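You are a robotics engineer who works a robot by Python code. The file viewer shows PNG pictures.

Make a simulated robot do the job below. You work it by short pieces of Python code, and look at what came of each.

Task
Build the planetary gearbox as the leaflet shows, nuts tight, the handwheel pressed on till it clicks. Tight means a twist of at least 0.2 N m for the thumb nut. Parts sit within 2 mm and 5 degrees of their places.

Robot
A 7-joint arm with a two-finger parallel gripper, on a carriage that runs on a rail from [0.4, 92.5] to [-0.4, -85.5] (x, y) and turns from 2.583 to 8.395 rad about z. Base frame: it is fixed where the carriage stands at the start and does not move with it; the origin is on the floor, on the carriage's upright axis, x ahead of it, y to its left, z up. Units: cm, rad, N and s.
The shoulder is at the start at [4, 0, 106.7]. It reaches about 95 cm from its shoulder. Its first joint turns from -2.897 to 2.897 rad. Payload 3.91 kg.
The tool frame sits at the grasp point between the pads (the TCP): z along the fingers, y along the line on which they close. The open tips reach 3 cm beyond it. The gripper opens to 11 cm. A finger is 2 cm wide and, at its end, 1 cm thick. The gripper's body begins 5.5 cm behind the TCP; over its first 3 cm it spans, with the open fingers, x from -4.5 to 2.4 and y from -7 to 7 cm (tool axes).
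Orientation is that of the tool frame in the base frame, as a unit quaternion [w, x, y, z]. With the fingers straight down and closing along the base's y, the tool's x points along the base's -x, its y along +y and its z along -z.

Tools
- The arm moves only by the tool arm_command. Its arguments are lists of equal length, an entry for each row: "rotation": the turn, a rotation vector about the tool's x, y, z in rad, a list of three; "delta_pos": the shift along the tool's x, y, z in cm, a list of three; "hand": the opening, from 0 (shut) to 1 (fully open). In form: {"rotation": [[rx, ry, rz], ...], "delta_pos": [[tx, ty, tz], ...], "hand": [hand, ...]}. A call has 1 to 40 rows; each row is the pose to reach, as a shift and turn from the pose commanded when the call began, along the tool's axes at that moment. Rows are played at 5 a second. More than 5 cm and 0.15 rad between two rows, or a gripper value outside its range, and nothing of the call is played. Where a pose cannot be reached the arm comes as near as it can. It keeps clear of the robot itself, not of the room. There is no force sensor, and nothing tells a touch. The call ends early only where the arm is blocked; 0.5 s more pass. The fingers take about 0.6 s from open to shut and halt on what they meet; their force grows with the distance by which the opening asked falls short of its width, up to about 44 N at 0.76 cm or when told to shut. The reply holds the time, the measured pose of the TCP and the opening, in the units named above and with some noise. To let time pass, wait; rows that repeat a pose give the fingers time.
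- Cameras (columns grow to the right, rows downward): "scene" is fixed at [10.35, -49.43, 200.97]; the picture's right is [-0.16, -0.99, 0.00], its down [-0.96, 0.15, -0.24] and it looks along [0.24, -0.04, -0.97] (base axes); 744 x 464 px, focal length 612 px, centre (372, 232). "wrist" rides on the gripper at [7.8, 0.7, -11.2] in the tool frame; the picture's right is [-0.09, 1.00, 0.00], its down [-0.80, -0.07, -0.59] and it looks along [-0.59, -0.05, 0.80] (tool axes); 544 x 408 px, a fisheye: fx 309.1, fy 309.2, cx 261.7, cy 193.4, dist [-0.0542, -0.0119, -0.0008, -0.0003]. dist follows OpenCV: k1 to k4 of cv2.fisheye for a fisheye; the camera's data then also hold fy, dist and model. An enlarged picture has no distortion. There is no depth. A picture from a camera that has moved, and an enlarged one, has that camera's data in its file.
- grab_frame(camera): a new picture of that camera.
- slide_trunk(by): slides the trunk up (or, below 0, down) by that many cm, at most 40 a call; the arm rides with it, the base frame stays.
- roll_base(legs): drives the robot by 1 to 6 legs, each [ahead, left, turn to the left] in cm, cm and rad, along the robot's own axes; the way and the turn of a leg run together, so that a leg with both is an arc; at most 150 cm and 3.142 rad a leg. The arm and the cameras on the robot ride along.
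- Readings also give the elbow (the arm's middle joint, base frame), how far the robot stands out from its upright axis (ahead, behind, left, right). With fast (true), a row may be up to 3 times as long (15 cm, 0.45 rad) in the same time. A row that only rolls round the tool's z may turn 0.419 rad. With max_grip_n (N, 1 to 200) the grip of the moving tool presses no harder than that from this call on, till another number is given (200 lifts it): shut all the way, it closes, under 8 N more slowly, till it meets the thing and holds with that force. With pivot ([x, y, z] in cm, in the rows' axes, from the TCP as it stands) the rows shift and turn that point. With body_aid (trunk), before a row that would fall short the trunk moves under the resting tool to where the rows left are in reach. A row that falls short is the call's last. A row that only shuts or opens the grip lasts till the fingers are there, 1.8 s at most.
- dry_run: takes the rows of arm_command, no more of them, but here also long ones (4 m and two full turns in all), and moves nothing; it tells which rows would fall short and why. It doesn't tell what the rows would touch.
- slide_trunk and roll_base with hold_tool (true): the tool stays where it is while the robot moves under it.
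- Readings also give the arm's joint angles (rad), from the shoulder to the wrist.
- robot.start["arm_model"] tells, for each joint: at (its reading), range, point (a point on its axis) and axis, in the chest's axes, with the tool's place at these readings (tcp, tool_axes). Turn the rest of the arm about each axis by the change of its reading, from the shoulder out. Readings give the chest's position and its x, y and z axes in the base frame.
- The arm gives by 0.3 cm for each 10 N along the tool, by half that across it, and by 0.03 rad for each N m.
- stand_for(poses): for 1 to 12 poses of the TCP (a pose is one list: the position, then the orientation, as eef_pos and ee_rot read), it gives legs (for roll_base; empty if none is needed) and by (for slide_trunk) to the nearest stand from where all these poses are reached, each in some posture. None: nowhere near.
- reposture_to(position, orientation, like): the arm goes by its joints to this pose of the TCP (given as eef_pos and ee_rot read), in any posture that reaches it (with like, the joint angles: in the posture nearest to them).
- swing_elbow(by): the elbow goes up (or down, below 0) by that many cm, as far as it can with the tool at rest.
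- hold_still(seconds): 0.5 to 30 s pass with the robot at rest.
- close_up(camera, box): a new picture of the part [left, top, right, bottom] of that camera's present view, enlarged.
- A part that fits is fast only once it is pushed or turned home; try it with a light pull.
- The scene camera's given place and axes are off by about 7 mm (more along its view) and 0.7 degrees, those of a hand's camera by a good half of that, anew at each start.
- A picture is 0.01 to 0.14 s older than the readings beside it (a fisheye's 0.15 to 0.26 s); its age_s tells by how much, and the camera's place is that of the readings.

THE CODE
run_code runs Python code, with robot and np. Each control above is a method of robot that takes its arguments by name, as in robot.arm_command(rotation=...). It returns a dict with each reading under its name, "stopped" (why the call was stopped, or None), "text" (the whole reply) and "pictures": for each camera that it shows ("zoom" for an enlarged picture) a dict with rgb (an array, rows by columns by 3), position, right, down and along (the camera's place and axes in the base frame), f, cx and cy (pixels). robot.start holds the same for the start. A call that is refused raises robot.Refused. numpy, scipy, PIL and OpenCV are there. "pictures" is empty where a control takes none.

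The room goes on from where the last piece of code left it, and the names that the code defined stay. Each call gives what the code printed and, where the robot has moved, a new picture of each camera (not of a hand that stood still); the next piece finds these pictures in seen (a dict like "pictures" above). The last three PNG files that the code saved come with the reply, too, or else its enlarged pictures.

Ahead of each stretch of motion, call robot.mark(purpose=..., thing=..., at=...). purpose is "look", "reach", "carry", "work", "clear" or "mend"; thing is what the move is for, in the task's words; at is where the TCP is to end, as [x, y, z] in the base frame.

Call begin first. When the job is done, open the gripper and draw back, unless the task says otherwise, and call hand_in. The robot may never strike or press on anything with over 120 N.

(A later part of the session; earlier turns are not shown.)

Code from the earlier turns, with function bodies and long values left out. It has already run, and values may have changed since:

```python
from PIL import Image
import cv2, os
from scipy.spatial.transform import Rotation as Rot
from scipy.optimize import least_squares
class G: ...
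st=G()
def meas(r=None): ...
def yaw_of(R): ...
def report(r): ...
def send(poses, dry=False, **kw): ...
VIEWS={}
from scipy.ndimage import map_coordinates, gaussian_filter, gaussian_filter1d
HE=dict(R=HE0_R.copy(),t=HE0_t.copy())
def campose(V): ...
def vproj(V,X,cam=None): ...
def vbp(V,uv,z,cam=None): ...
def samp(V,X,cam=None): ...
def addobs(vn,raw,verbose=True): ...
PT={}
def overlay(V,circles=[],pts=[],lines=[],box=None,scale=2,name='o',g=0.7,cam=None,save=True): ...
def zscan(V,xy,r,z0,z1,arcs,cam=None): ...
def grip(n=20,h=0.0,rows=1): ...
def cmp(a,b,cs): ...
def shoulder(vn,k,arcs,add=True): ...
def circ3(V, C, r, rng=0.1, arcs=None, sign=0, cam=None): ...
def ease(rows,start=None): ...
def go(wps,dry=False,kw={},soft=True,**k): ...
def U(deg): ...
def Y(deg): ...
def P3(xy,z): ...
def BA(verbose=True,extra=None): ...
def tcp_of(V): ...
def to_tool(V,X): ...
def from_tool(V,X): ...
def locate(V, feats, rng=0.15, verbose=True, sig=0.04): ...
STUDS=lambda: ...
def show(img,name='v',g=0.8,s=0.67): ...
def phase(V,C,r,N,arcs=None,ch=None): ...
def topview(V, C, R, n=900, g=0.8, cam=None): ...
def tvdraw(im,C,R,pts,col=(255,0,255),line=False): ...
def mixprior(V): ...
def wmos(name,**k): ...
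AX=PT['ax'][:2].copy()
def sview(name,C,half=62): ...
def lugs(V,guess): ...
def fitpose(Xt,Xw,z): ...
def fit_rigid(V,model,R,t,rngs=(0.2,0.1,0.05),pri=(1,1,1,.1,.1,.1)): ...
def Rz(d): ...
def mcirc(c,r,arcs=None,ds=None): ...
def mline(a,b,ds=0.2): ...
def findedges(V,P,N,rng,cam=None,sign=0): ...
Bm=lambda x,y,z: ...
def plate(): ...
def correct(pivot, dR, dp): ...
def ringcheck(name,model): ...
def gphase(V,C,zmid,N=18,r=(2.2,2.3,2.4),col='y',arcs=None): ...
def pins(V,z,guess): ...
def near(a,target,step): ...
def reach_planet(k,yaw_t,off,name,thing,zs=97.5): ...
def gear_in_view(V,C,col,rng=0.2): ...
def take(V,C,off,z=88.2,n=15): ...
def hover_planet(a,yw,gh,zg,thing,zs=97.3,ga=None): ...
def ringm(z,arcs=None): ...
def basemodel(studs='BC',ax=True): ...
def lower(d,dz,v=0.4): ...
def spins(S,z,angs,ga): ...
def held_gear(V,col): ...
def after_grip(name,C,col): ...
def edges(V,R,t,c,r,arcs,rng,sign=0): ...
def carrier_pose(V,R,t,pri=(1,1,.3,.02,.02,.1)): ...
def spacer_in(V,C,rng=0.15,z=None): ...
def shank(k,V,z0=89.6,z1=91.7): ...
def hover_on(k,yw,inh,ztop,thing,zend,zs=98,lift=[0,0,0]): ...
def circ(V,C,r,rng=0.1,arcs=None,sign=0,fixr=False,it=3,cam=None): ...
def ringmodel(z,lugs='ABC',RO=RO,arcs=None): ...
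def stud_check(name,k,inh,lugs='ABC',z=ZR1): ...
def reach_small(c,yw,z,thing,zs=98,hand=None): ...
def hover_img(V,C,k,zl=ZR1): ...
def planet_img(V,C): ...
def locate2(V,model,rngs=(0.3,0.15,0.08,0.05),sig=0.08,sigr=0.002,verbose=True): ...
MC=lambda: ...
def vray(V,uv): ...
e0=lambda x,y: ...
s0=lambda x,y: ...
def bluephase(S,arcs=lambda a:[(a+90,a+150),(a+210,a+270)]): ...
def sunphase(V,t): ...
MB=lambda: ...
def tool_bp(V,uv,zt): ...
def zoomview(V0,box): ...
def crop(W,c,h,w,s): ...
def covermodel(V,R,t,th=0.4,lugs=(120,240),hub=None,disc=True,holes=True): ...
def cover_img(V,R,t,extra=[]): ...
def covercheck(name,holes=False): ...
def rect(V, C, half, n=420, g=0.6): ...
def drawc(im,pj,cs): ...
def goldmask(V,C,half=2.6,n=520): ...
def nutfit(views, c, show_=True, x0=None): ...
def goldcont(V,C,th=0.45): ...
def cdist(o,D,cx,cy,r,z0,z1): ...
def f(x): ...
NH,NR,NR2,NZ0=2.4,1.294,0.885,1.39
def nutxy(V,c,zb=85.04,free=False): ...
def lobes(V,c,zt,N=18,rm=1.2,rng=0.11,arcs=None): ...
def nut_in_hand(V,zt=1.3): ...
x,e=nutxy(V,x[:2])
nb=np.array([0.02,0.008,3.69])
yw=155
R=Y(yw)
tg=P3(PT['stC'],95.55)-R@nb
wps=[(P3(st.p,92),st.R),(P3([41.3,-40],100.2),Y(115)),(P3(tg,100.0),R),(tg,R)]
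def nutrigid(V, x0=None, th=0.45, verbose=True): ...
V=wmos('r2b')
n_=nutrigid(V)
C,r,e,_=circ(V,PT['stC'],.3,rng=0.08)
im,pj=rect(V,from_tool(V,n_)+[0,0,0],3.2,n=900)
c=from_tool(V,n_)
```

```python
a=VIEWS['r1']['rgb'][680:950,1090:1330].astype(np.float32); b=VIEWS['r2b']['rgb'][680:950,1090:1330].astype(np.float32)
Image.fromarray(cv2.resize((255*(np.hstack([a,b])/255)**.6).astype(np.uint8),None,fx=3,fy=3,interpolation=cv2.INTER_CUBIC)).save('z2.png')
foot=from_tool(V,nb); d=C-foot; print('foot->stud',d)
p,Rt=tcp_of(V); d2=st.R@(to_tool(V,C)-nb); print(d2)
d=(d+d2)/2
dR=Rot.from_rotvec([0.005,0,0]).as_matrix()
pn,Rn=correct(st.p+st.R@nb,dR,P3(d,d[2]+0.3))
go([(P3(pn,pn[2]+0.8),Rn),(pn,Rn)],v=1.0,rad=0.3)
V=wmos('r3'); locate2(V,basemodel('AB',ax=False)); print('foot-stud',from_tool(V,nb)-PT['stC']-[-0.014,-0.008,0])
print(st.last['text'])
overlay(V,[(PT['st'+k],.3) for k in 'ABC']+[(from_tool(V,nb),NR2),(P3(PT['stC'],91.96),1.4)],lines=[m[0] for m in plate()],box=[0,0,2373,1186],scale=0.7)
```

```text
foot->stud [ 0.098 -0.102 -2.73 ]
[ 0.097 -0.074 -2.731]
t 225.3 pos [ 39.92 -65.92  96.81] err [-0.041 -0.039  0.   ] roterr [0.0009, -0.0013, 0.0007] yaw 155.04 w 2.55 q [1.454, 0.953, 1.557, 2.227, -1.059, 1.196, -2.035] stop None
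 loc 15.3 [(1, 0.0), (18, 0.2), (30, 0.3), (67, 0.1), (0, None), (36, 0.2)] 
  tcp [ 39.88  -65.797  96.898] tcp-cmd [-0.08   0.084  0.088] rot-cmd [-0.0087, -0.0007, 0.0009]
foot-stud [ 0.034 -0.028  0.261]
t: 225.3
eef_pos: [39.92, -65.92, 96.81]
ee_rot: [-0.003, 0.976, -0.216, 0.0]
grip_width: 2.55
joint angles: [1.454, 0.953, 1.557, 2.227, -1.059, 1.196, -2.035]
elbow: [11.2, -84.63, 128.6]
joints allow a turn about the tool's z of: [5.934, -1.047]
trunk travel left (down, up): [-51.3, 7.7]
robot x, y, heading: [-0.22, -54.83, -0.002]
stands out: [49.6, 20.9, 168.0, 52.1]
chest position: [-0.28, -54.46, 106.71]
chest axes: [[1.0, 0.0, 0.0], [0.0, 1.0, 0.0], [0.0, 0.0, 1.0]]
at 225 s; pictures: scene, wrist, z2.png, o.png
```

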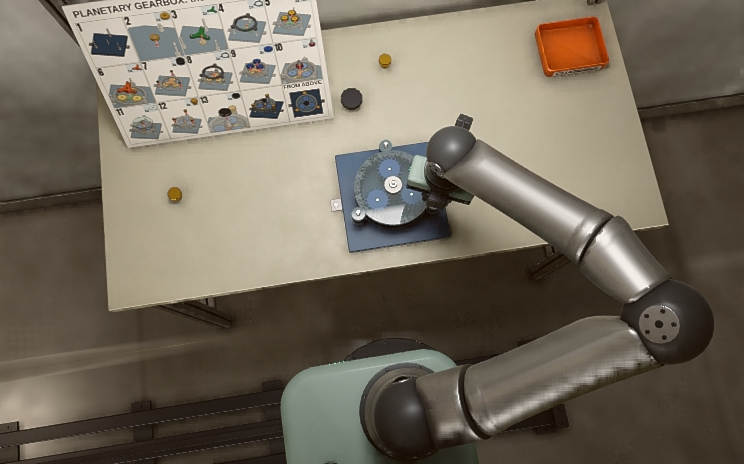

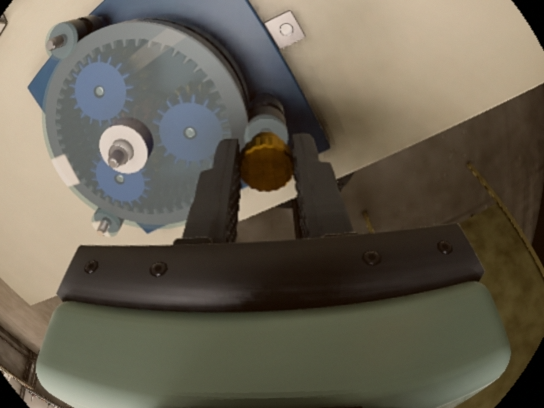

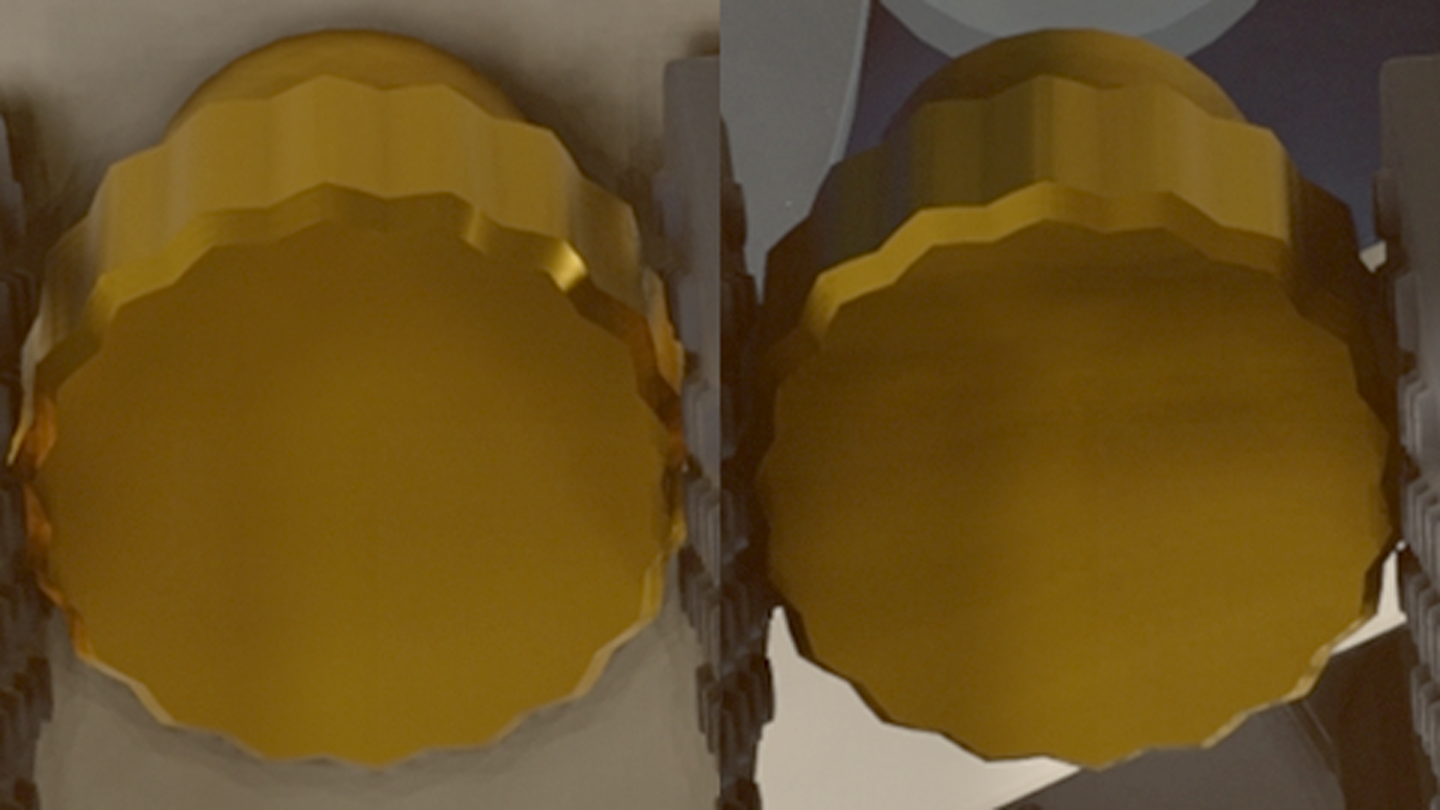

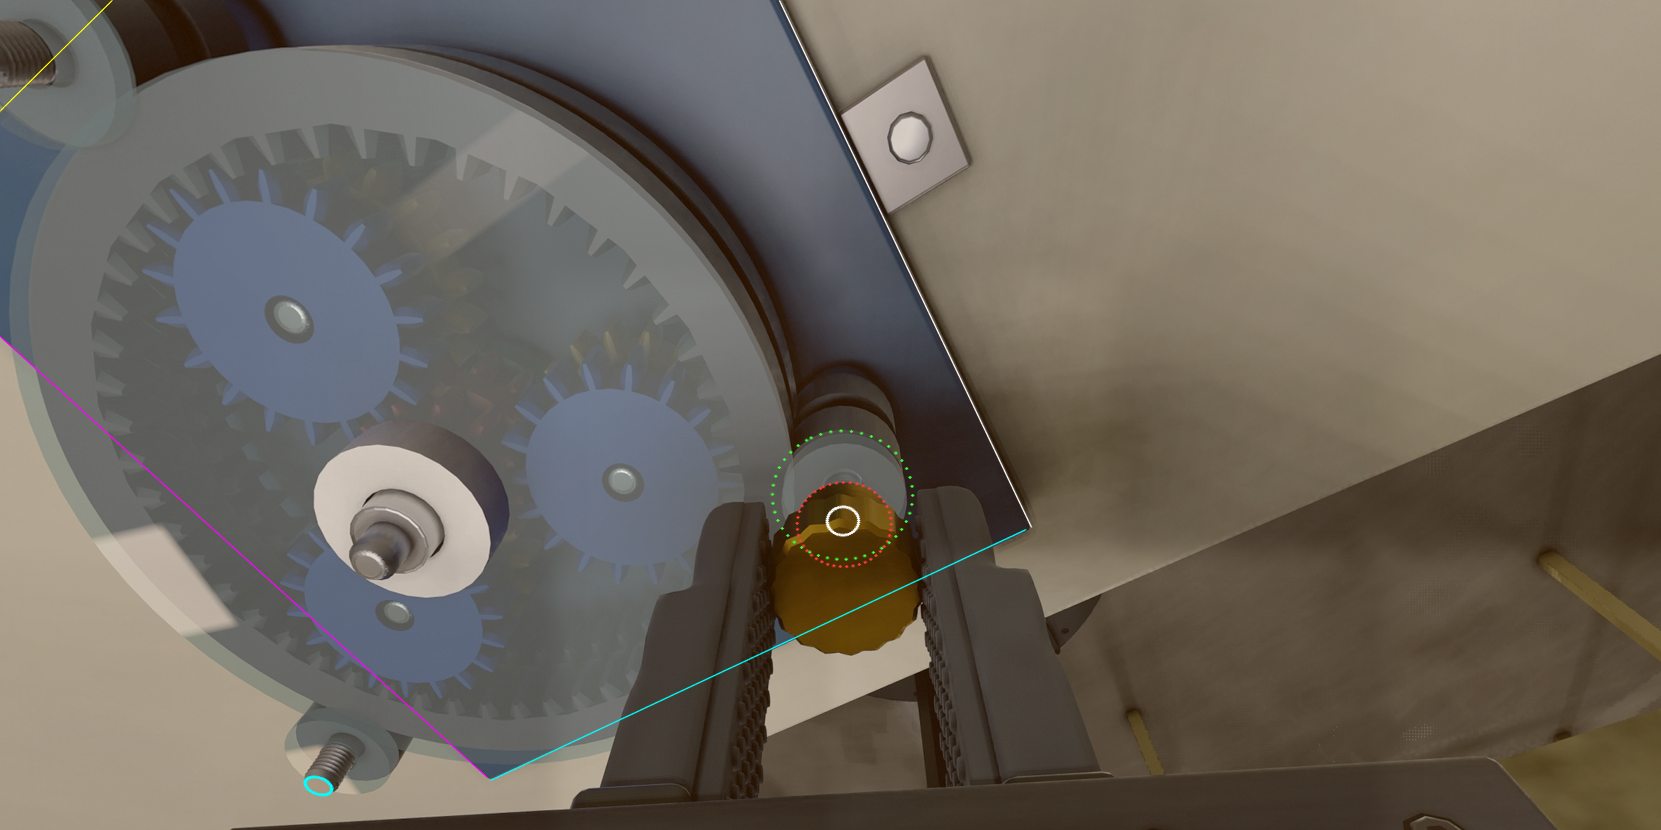

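```python
Vb=VIEWS['r2b']
HUB,rh,e,_=circ(Vb,P3(AX,93.16),1.6,rng=0.2,sign=-1); print('hub',HUB-P3(AX,0),rh,e)
SH,rs,e,_=circ(Vb,P3(AX+[-.02,-.03],94.67),.22,rng=0.08); print('shaft',SH-P3(AX,0),rs,e)
lower([-0.025,0.02],0.62,v=0.25)
def topmodel(studs): return plate()+[mcirc(PT['st'+k],.3) for k in studs]+[mcirc(HUB,rh)+(-1,)]
V=wmos('r4'); locate2(V,topmodel('AB')); print('foot-stud',from_tool(V,nb)-PT['stC']-[-0.014,-0.008,0])
def cmp(n1,n2,name='z2'):
    a=VIEWS[n1]['rgb'][660:950,1070:1350].astype(np.float32); b=VIEWS[n2]['rgb'][660:950,1070:1350].astype(np.float32)
    Image.fromarray(cv2.resize((255*(np.hstack([a,b])/255)**.6).astype(np.uint8),None,fx=2.5,fy=2.5,interpolation=cv2.INTER_CUBIC)).save(name+'.png')
cmp('r3','r4')
```

```text
hub [-0.042  0.003 93.16 ] 1.599132779813144 0.002286079883006553
shaft [-0.039 -0.017 94.67 ] 0.29805520647351585 0.006003379737695094
t 226.6 pos [ 39.95 -65.88  96.21] err [ 0.014 -0.019  0.02 ] roterr [-0.0007, 0.0011, -0.0012] yaw 154.93 w 2.55 q [1.445, 0.969, 1.545, 2.236, -1.084, 1.19, -2.018] stop None
 loc 23.5 [(2, 2.1), (10, 0.7), (31, 0.3), (66, 0.1), (0, None), (35, 0.6), (126, 0.2)] 
  tcp [ 39.865 -65.796  96.206] tcp-cmd [-0.07   0.064  0.017] rot-cmd [-0.0041, -0.0019, 0.0016]
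foot-stud [ 0.023 -0.011 -0.43 ]
at 227 s; pictures: scene, wrist, z2.png
```

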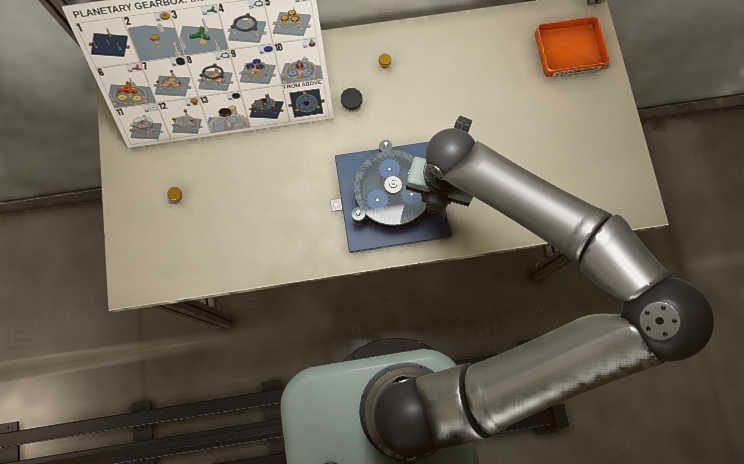

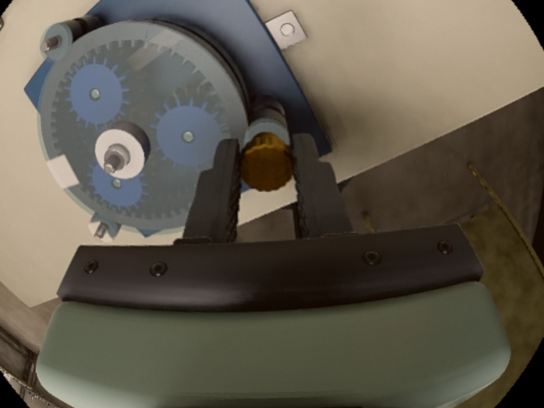

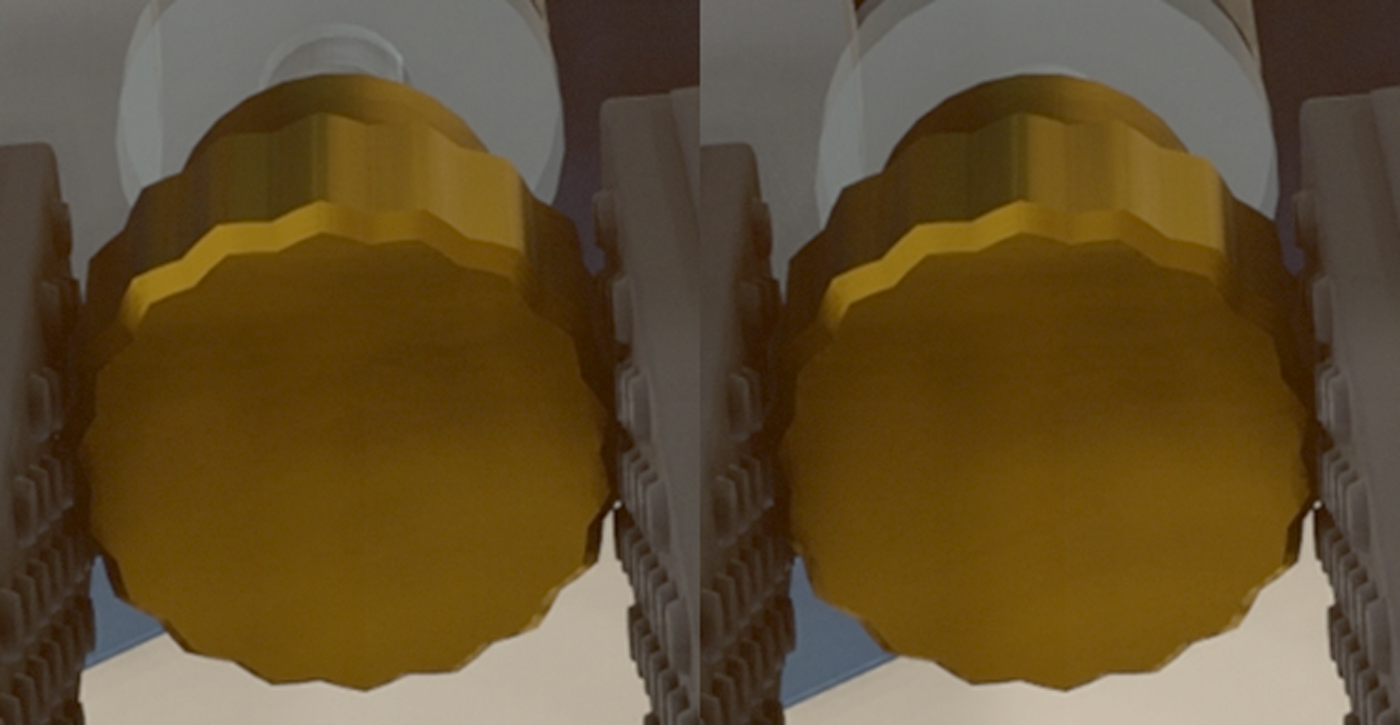

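```python
go([(st.p+[-0.01,0.005,-0.4],st.R)],v=0.2)
V=wmos('r5'); locate2(V,topmodel('AB')); print('foot-stud',from_tool(V,nb)-PT['stC']-[-0.014,-0.008,0])
cmp('r4','r5')
```

```text
t 227.7 pos [ 39.95 -65.89  96.21] err [ 0.024 -0.034  0.42 ] roterr [-0.0007, 0.0011, -0.0012] yaw 154.93 w 2.55 q [1.443, 0.969, 1.543, 2.234, -1.084, 1.19, -2.019] stop None
 loc 23.6 [(1, 4.4), (12, 0.9), (30, 0.2), (66, 0.1), (0, None), (35, 0.5), (126, 0.3)] 
  tcp [ 39.873 -65.811  96.144] tcp-cmd [-0.053  0.044  0.354] rot-cmd [-0.0044, -0.0025, 0.0013]
foot-stud [ 0.033 -0.027 -0.492]
at 228 s; pictures: scene, wrist, z2.png
```

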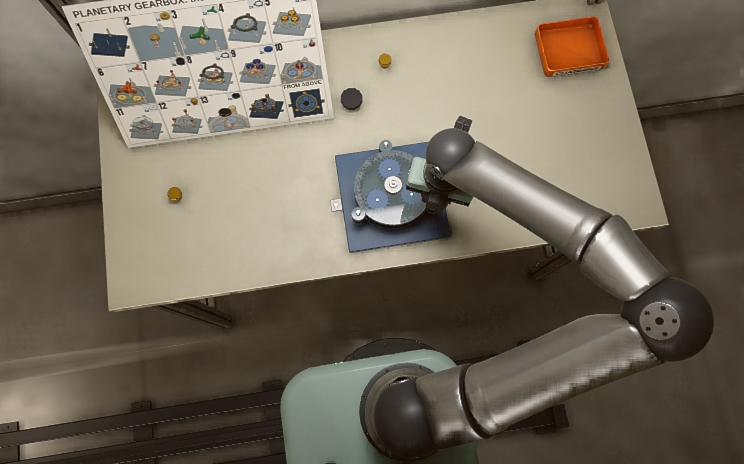

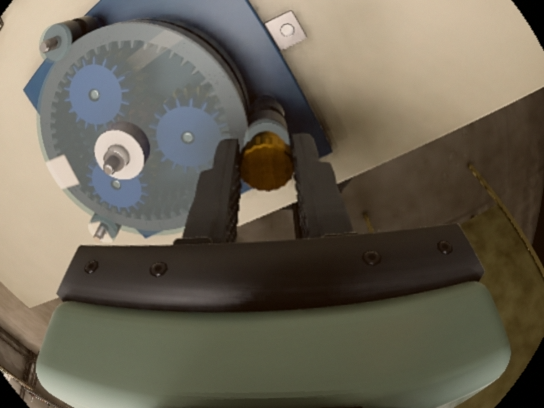

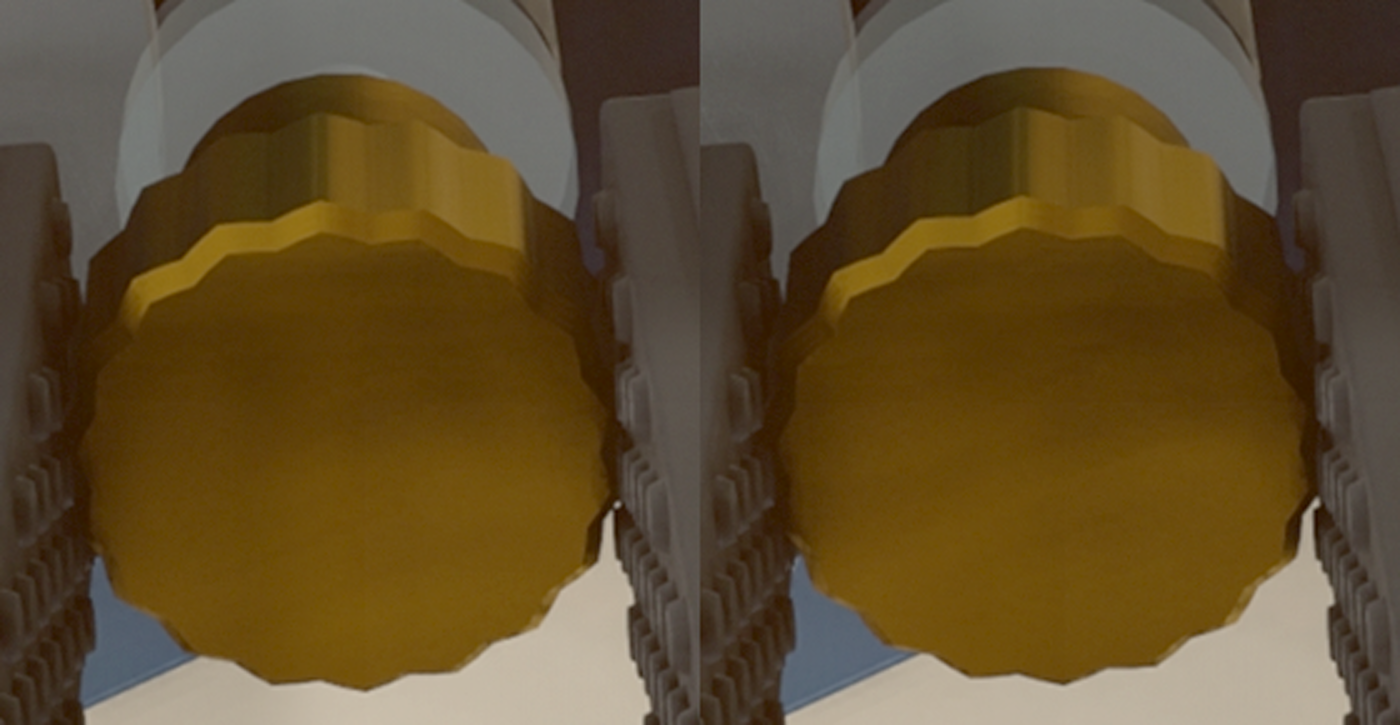

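```python
def rollrows(ang,w=0.38,ramp=2.5):
    n=max(2,int(np.ceil(abs(ang)/w+1.5)))
    while True:
        sp=np.minimum(1,np.minimum((np.arange(n)+1)/ramp,(n-np.arange(n))/(ramp+1))); s=np.cumsum(sp)/sp.sum()
        if np.diff(np.r_[0,s]).max()*abs(ang)<=w: break
        n+=1
    return np.r_[s[:-1],1-(1-s[-2])*0.08,1.0]
def roll(deg,dz=0.0,w=0.38,hand=None,pre=[],post=[],dxy=(0,0),dry=False,**kw):
    # deg>0: clockwise from above; dz>0: down
    ang=np.radians(deg); s=rollrows(ang,w); h=st.hand if hand is None else hand
    dl=st.R.T@np.array([dxy[0],dxy[1],0.])+[0,0,dz]
    rows=[([0,0,0.],[0,0,0.],x) for x in pre]+[([0,0,float(ang*t)],(dl*t).tolist(),h) for t in s]+[([0,0,float(ang)],dl.tolist(),x) for x in post]
    a=dict(rotation=[r[0] for r in rows],delta_pos=[r[1] for r in rows],hand=[float(r[2]) for r in rows])
    if dry: print(robot.dry_run(**a)['text']); return
    r=robot.arm_command(**a,**kw)
    st.p=st.p+st.R@dl; st.R=st.R@Rot.from_rotvec([0,0,ang]).as_matrix(); st.hand=rows[-1][2]
    report(r); print('  ',[l for l in r['text'].split('\n') if 'allow' in l or 'elbow' in l])
    if r['stopped']: print(r['text'])
    return r
roll(300,dry=True)
robot.mark(purpose='work',thing='thumb nut',at=st.p.tolist())
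roll(300,w=0.33)
V=wmos('r6'); locate2(V,topmodel('AB')); print('foot-stud',from_tool(V,nb)-PT['stC']-[-0.014,-0.008,0])
cmp('r5','r6')
overlay(V,[(PT['st'+k],.3) for k in 'ABC']+[(from_tool(V,nb),NR2),(HUB,rh)],lines=[m[0] for m in plate()],box=[0,0,2373,1186],scale=0.7)
```

```text
every row is in reach
t 231.7 pos [ 39.91 -65.88  95.9 ] err [-0.016 -0.024  0.11 ] roterr [-0.0044, -0.0019, 0.0004] yaw -144.98 w 2.55 q [0.749, 0.278, 0.49, 2.238, -0.206, 0.665, 2.419] stop None
   ['elbow: [15.03, -62.49, 142.49]', "joints allow a turn about the tool's z of: [0.698, -6.283]"]
 loc 10.3 [(0, None), (10, 0.8), (52, 0.2), (62, 0.5), (0, None), (0, None), (13, 1.6)] 
  tcp [ 40.102 -65.955  95.816] tcp-cmd [ 0.176 -0.099  0.027] rot-cmd [0.0002, 0.0187, 0.0225]
foot-stud [ 0.189 -0.133 -0.82 ]
at 232 s; pictures: scene, wrist, z2.png, o.png
```

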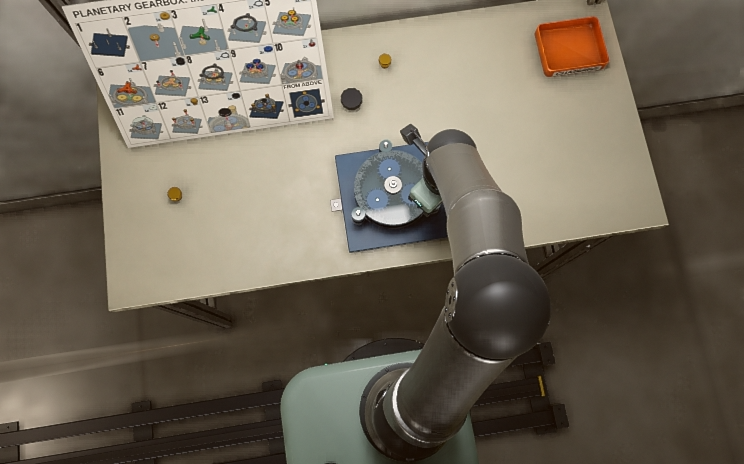

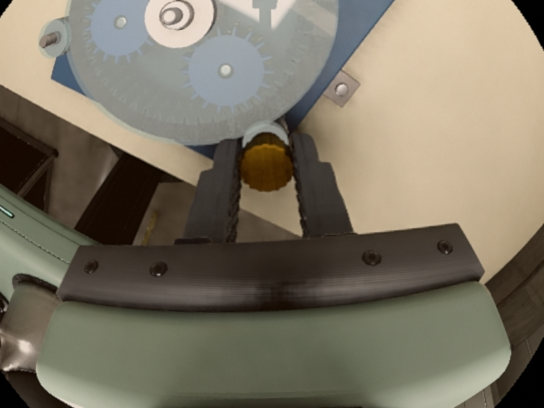

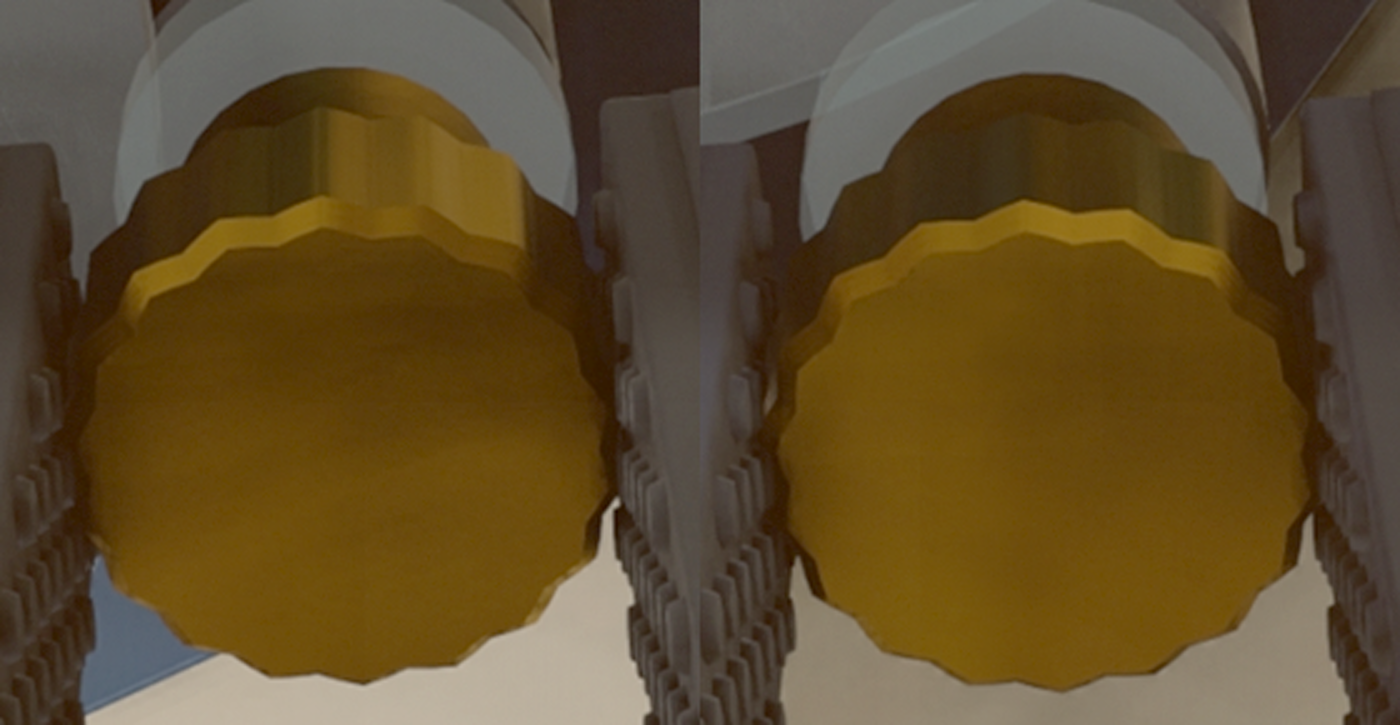

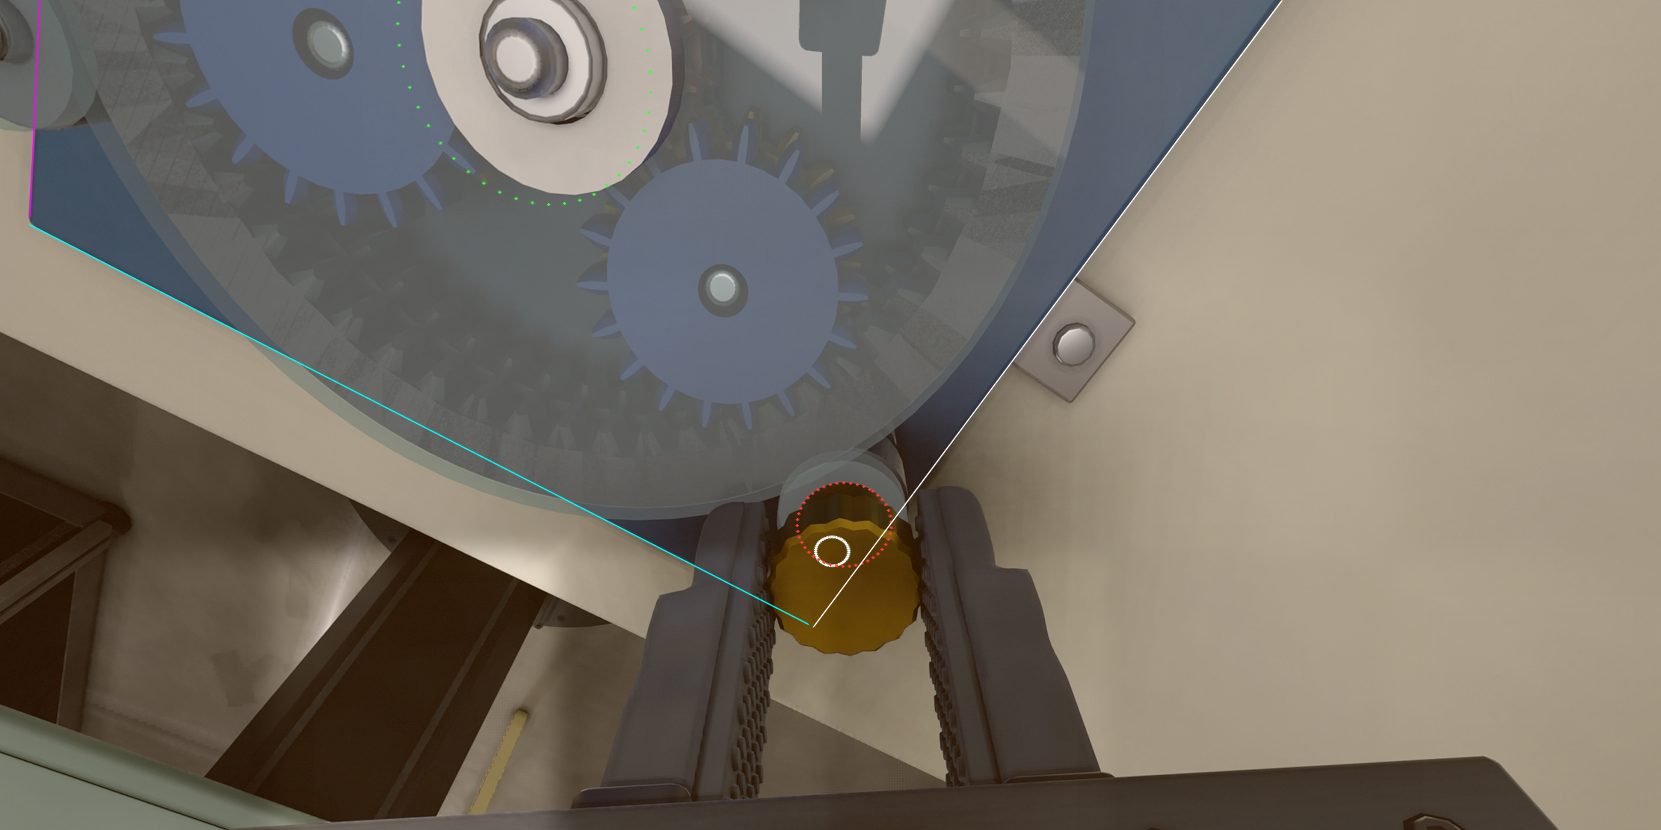

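```python
V=wmos('r6b'); locate2(V,topmodel('AB')); print('foot-stud',from_tool(V,nb)-PT['stC']-[-0.014,-0.008,0])
overlay(V,[(PT['st'+k],.3) for k in 'ABC']+[(from_tool(V,nb),NR2),(HUB,rh)],lines=[m[0] for m in plate()],box=[0,0,2373,1186],scale=0.7)
```

```text
loc 10.3 [(0, None), (10, 0.7), (51, 0.2), (62, 0.5), (0, None), (0, None), (13, 1.5)] 
  tcp [ 40.101 -65.956  95.816] tcp-cmd [ 0.176 -0.1    0.026] rot-cmd [0.0002, 0.0187, 0.0225]
foot-stud [ 0.189 -0.133 -0.82 ]
at 232 s; pictures: o.png
```

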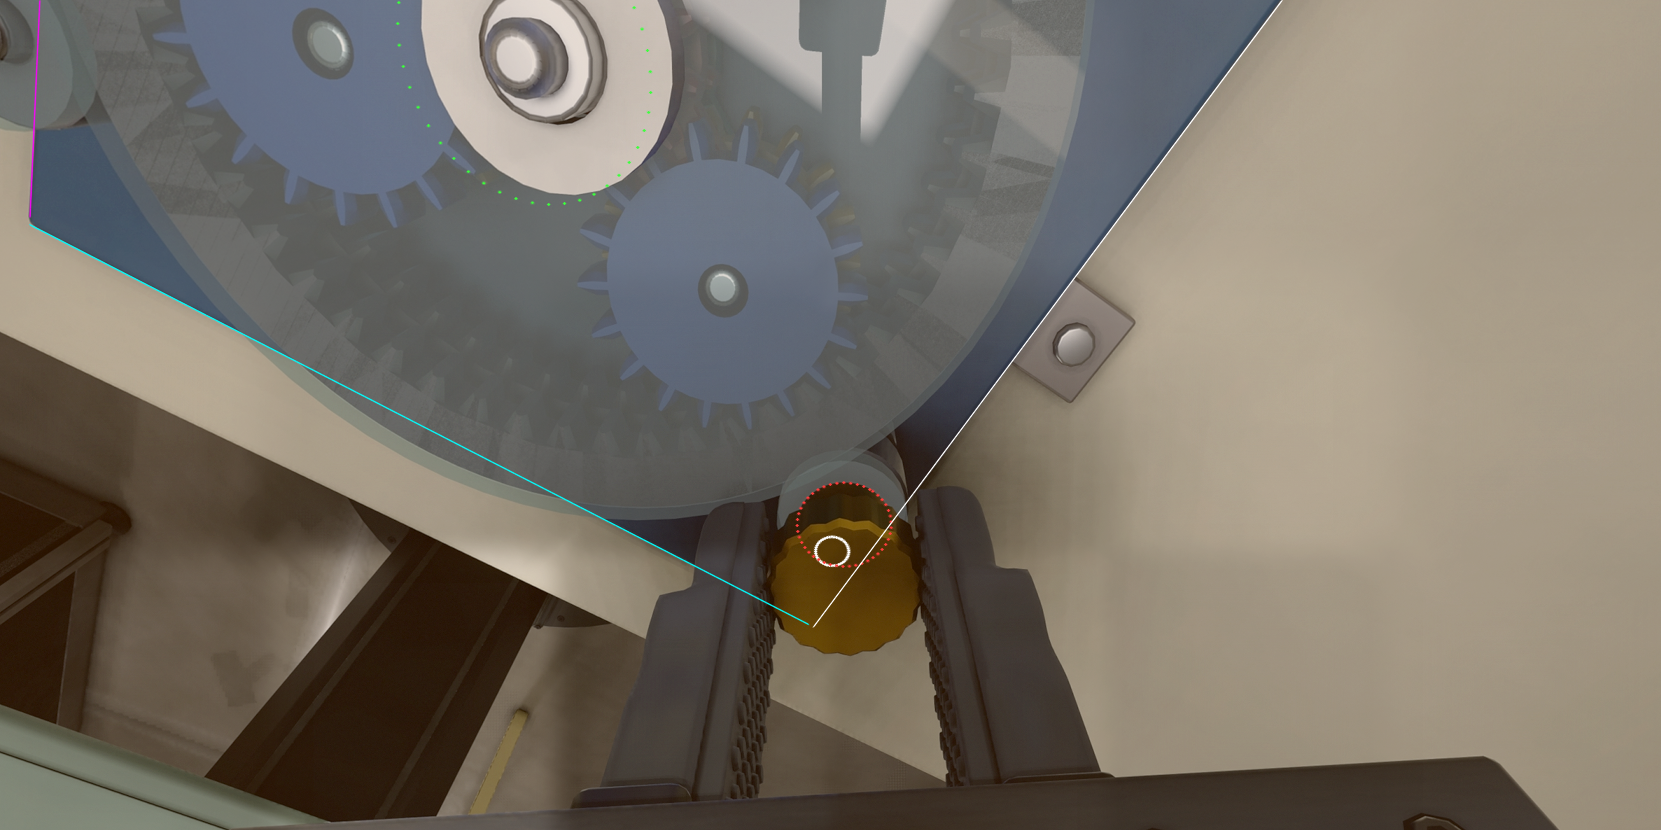

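```python
def locate3(V,model,rngs=(0.2,0.12,0.08,0.05),sig=0.08,sigr=0.003,yaws=(0,0.015,0.03,0.045,-0.015,-0.03,-0.045),verbose=True):
    def cam(x):
        R=Rot.from_rotvec(x[3:]).as_matrix()@V['R']; return V['p']+x[:3]+R@HE['t'],R@HE['R']
    best=None
    for y0 in yaws:
        x=np.r_[0,0,0,0,0,y0]
        for it,rng in enumerate(rngs):
            E=[findedges(V,m[0],m[1],rng,cam(x),sign=m[2] if len(m)>2 else 0) for m in model]
            def f(x,parts=False):
                c=cam(x); es=[((vproj(V,m[0],c)-uv)*nn).sum(1) for m,(uv,nn,w,off) in zip(model,E)]
                if parts: return es
                return np.concatenate([e*w/max(1,(w.sum()/12)**.5)/0.7 for e,(uv,nn,w,off) in zip(es,E)]+[x[:3]/sig,x[3:5]/sigr,x[5:]/0.05])
            x=least_squares(f,x,loss='cauchy',f_scale=1.0,x_scale=[1,1,1,.03,.03,.03]).x
        es=f(x,True); sc=sum((w*np.exp(-(e/1.0)**2)).sum()/len(w)**.5 for e,(uv,nn,w,off) in zip(es,E))
        if best is None or sc>best[0]: best=(sc,x,[(int((w>.5).sum()),round(float(np.median(abs(e[w>.5]))),1) if (w>.5).any() else None) for e,(uv,nn,w,off) in zip(es,E)])
    V['cam']=cam(best[1]); p,R=tcp_of(V)
    if verbose: print(' loc %.1f'%best[0],best[2],'\n  tcp',p,'tcp-cmd',p-V['pc'],'rot-cmd',Rot.from_matrix(R@V['Rc'].T).as_rotvec().round(4).tolist())
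def topmodel(studs): return plate()+[mcirc(PT['st'+k],.3) for k in studs]+[mcirc(HUB,rh)+(-1,),mcirc(SH,rs)]
locate3(V,topmodel('AB')); print('foot-stud',from_tool(V,nb)-PT['stC']-[-0.014,-0.008,0])
overlay(V,[(PT['st'+k],.3) for k in 'ABC']+[(from_tool(V,nb),NR2),(HUB,rh),(SH,rs)],lines=[m[0] for m in plate()],box=[0,0,2373,1186],scale=0.7)
```

```text
loc 18.7 [(0, None), (10, 0.1), (50, 0.1), (62, 0.1), (0, None), (0, None), (77, 0.4), (53, 3.0)] 
  tcp [ 39.858 -65.798  95.98 ] tcp-cmd [-0.067  0.058  0.191] rot-cmd [-0.0078, -0.0077, 0.028]
foot-stud [ 0.043 -0.004 -0.656]
at 232 s; pictures: o.png
```

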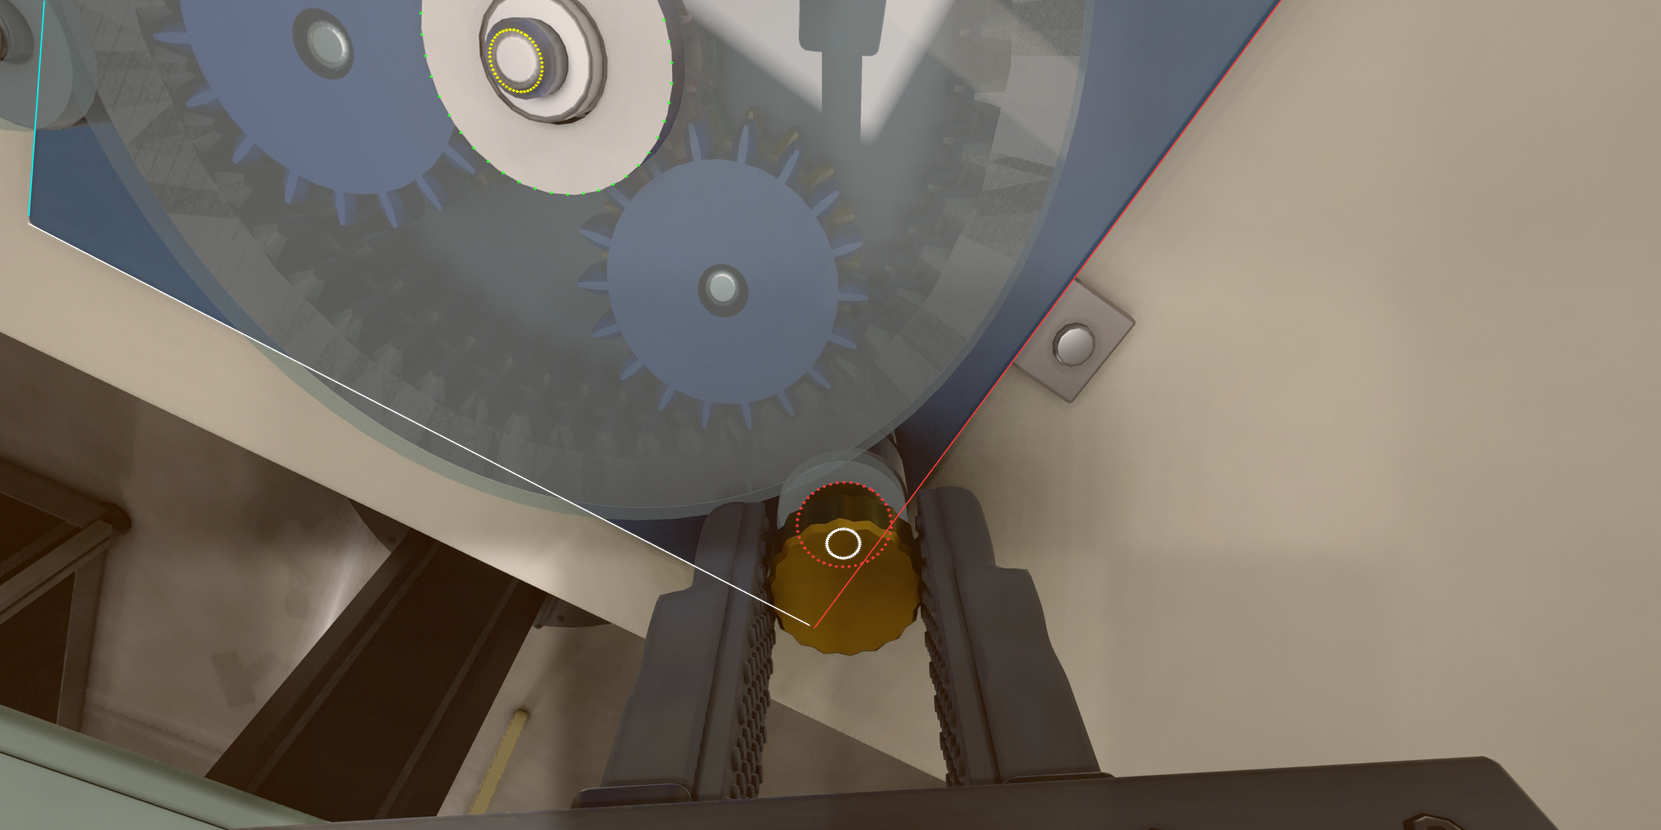

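```python
def topmodel(studs): return plate()+[mcirc(PT['st'+k],.3) for k in studs]+[mcirc(HUB,rh)+(-1,)]
HO=3.7/11
def nutstate(name,k,studs,prev=None,x0=None):
    V=wmos(name); locate3(V,topmodel(studs)); p,R=tcp_of(V)
    # nut on the stud axis: find its height from the top outline
    c=PT['st'+k]; best=[]
    yw=np.degrees(yaw_of(R)); arcs=[(yw-60,yw+60),(yw+120,yw+240)]
    for z in np.arange(94.2,95.0,0.02):
        ph,s=lobes2(V,c,z,arcs); best.append((s,z,ph))
    s,z,ph=max(best); print(' nut top z %.2f foot-cover %.2f'%(z,z-NH-91.96),'phase',round(ph,1),'phase-yaw %.1f'%((ph-yw+10)%20-10),'score %.3f'%s,'yaw %.2f'%yw,'top in tool',to_tool(V,P3(c,z)))
    if prev: cmp(prev,name)
    return V
def lobes2(V,c,zt,arcs,N=18,rm=1.2):
    th=np.radians(np.concatenate([np.arange(a,b,1.5) for a,b in arcs])); rr=rm+np.linspace(-.11,.11,45)
    X=np.stack([c[0]+np.outer(np.cos(th),rr),c[1]+np.outer(np.sin(th),rr),np.full((len(th),45),zt)],-1)
    I=np.log(samp(V,X,None)+25); g=np.linalg.norm(gaussian_filter1d(I,2.5,axis=1,order=1,mode='nearest'),axis=2); g=np.minimum(g,np.percentile(g,90))
    phs=np.arange(0,20,0.25); tri_=lambda a:1-2*abs((a/np.pi+1)%2-1)
    sc=[np.mean(g[np.arange(len(th)),np.clip(np.round((0.035*tri_(N*(th-np.radians(ph))))/(.11/22)+22).astype(int),0,44)]) for ph in phs]
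    j=np.argmax(sc); return phs[j],sc[j]
roll(-320,w=0.41,hand=HO,pre=[HO],post=[0.0])
V=nutstate('r7','C','AB','r6b')
```

```text
t 236.8 pos [ 39.92 -65.9   95.8 ] err [-0.006 -0.044  0.01 ] roterr [0.001, -0.0003, 0.0052] yaw 175.30 w 2.54 q [1.44, 1.03, 1.567, 2.236, -1.124, 1.243, -2.34] stop None
   ['elbow: [11.68, -86.12, 126.38]', "joints allow a turn about the tool's z of: [6.283, -0.698]"]
 loc 21.4 [(0, None), (12, 0.6), (18, 0.1), (49, 0.4), (0, None), (60, 0.5), (126, 0.2)] 
  tcp [ 39.886 -65.808  95.824] tcp-cmd [-0.039  0.048  0.034] rot-cmd [-0.0058, -0.0013, 0.0067]
 nut top z 94.72 foot-cover 0.36 phase 15.2 phase-yaw -0.1 score 0.045 yaw 175.38 top in tool [-0.011 -0.017  1.104]
at 237 s; pictures: scene, wrist, z2.png
```

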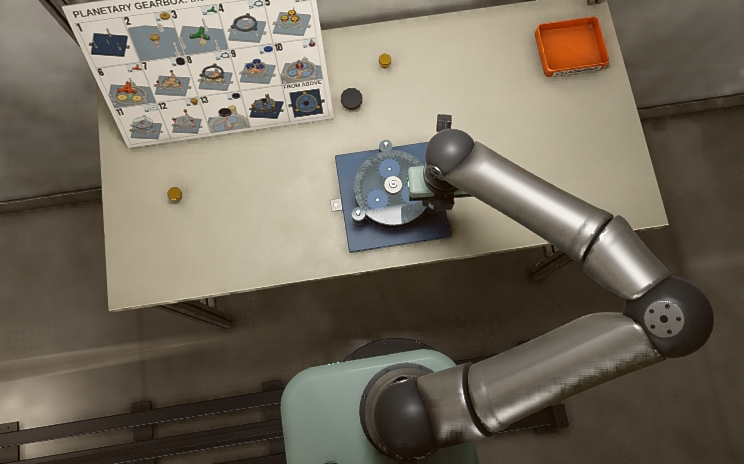

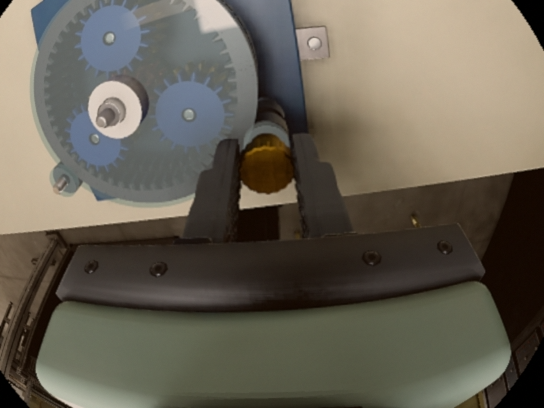

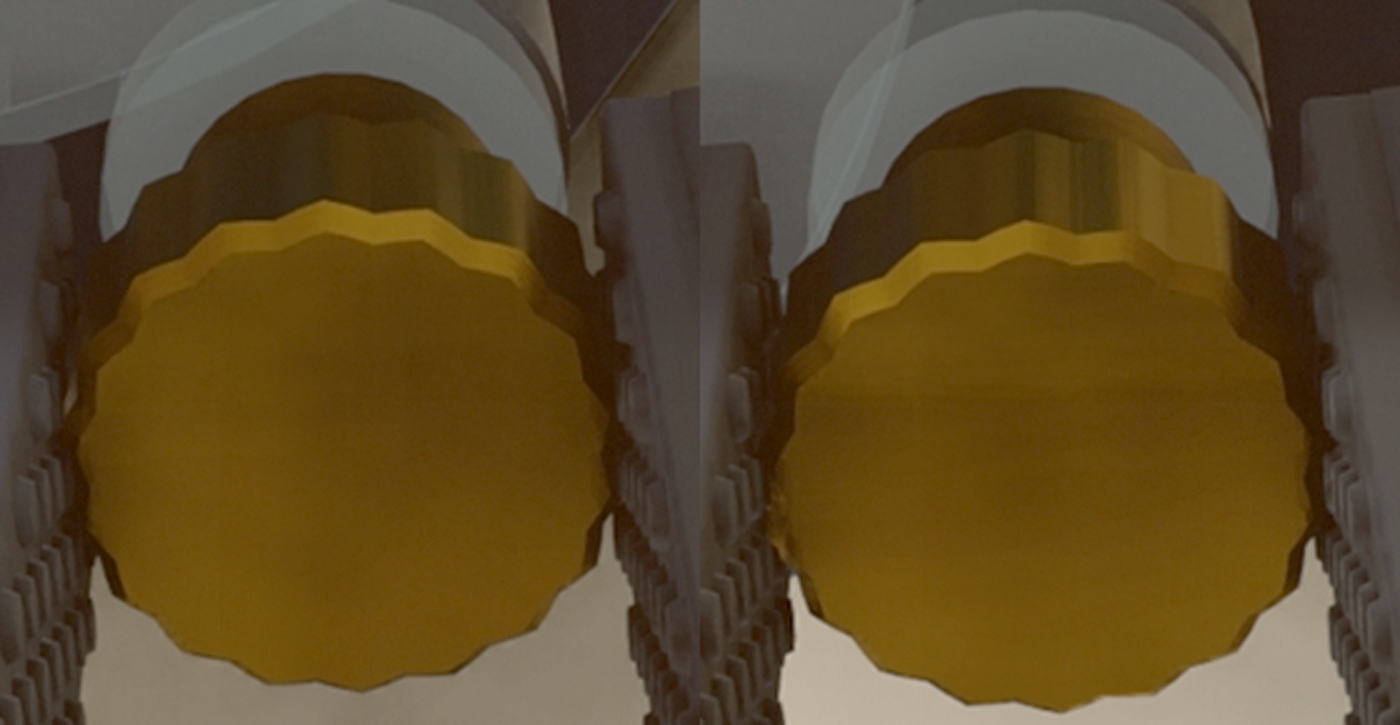

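```python
roll(320,dz=0.15,w=0.38)
V=nutstate('r8','C','AB','r7')
```

```text
t 240.6 pos [ 39.98 -65.77  95.79] err [0.054 0.085 0.15 ] roterr [0.0, -0.0026, -0.0015] yaw -145.09 w 2.54 q [0.719, 0.281, 0.456, 2.239, -0.188, 0.658, 2.403] stop None
   ['elbow: [14.94, -62.47, 142.34]', "joints allow a turn about the tool's z of: [0.698, -6.283]"]
 loc 17.5 [(0, None), (10, 0.1), (49, 0.1), (64, 0.1), (0, None), (0, None), (75, 0.3)] 
  tcp [ 39.869 -65.796  95.691] tcp-cmd [-0.057  0.059  0.051] rot-cmd [-0.0039, -0.0077, 0.0406]
 nut top z 94.62 foot-cover 0.26 phase 18.5 phase-yaw 1.2 score 0.036 yaw -142.67 top in tool [ 0.003 -0.003  1.071]
at 241 s; pictures: scene, wrist, z2.png
```

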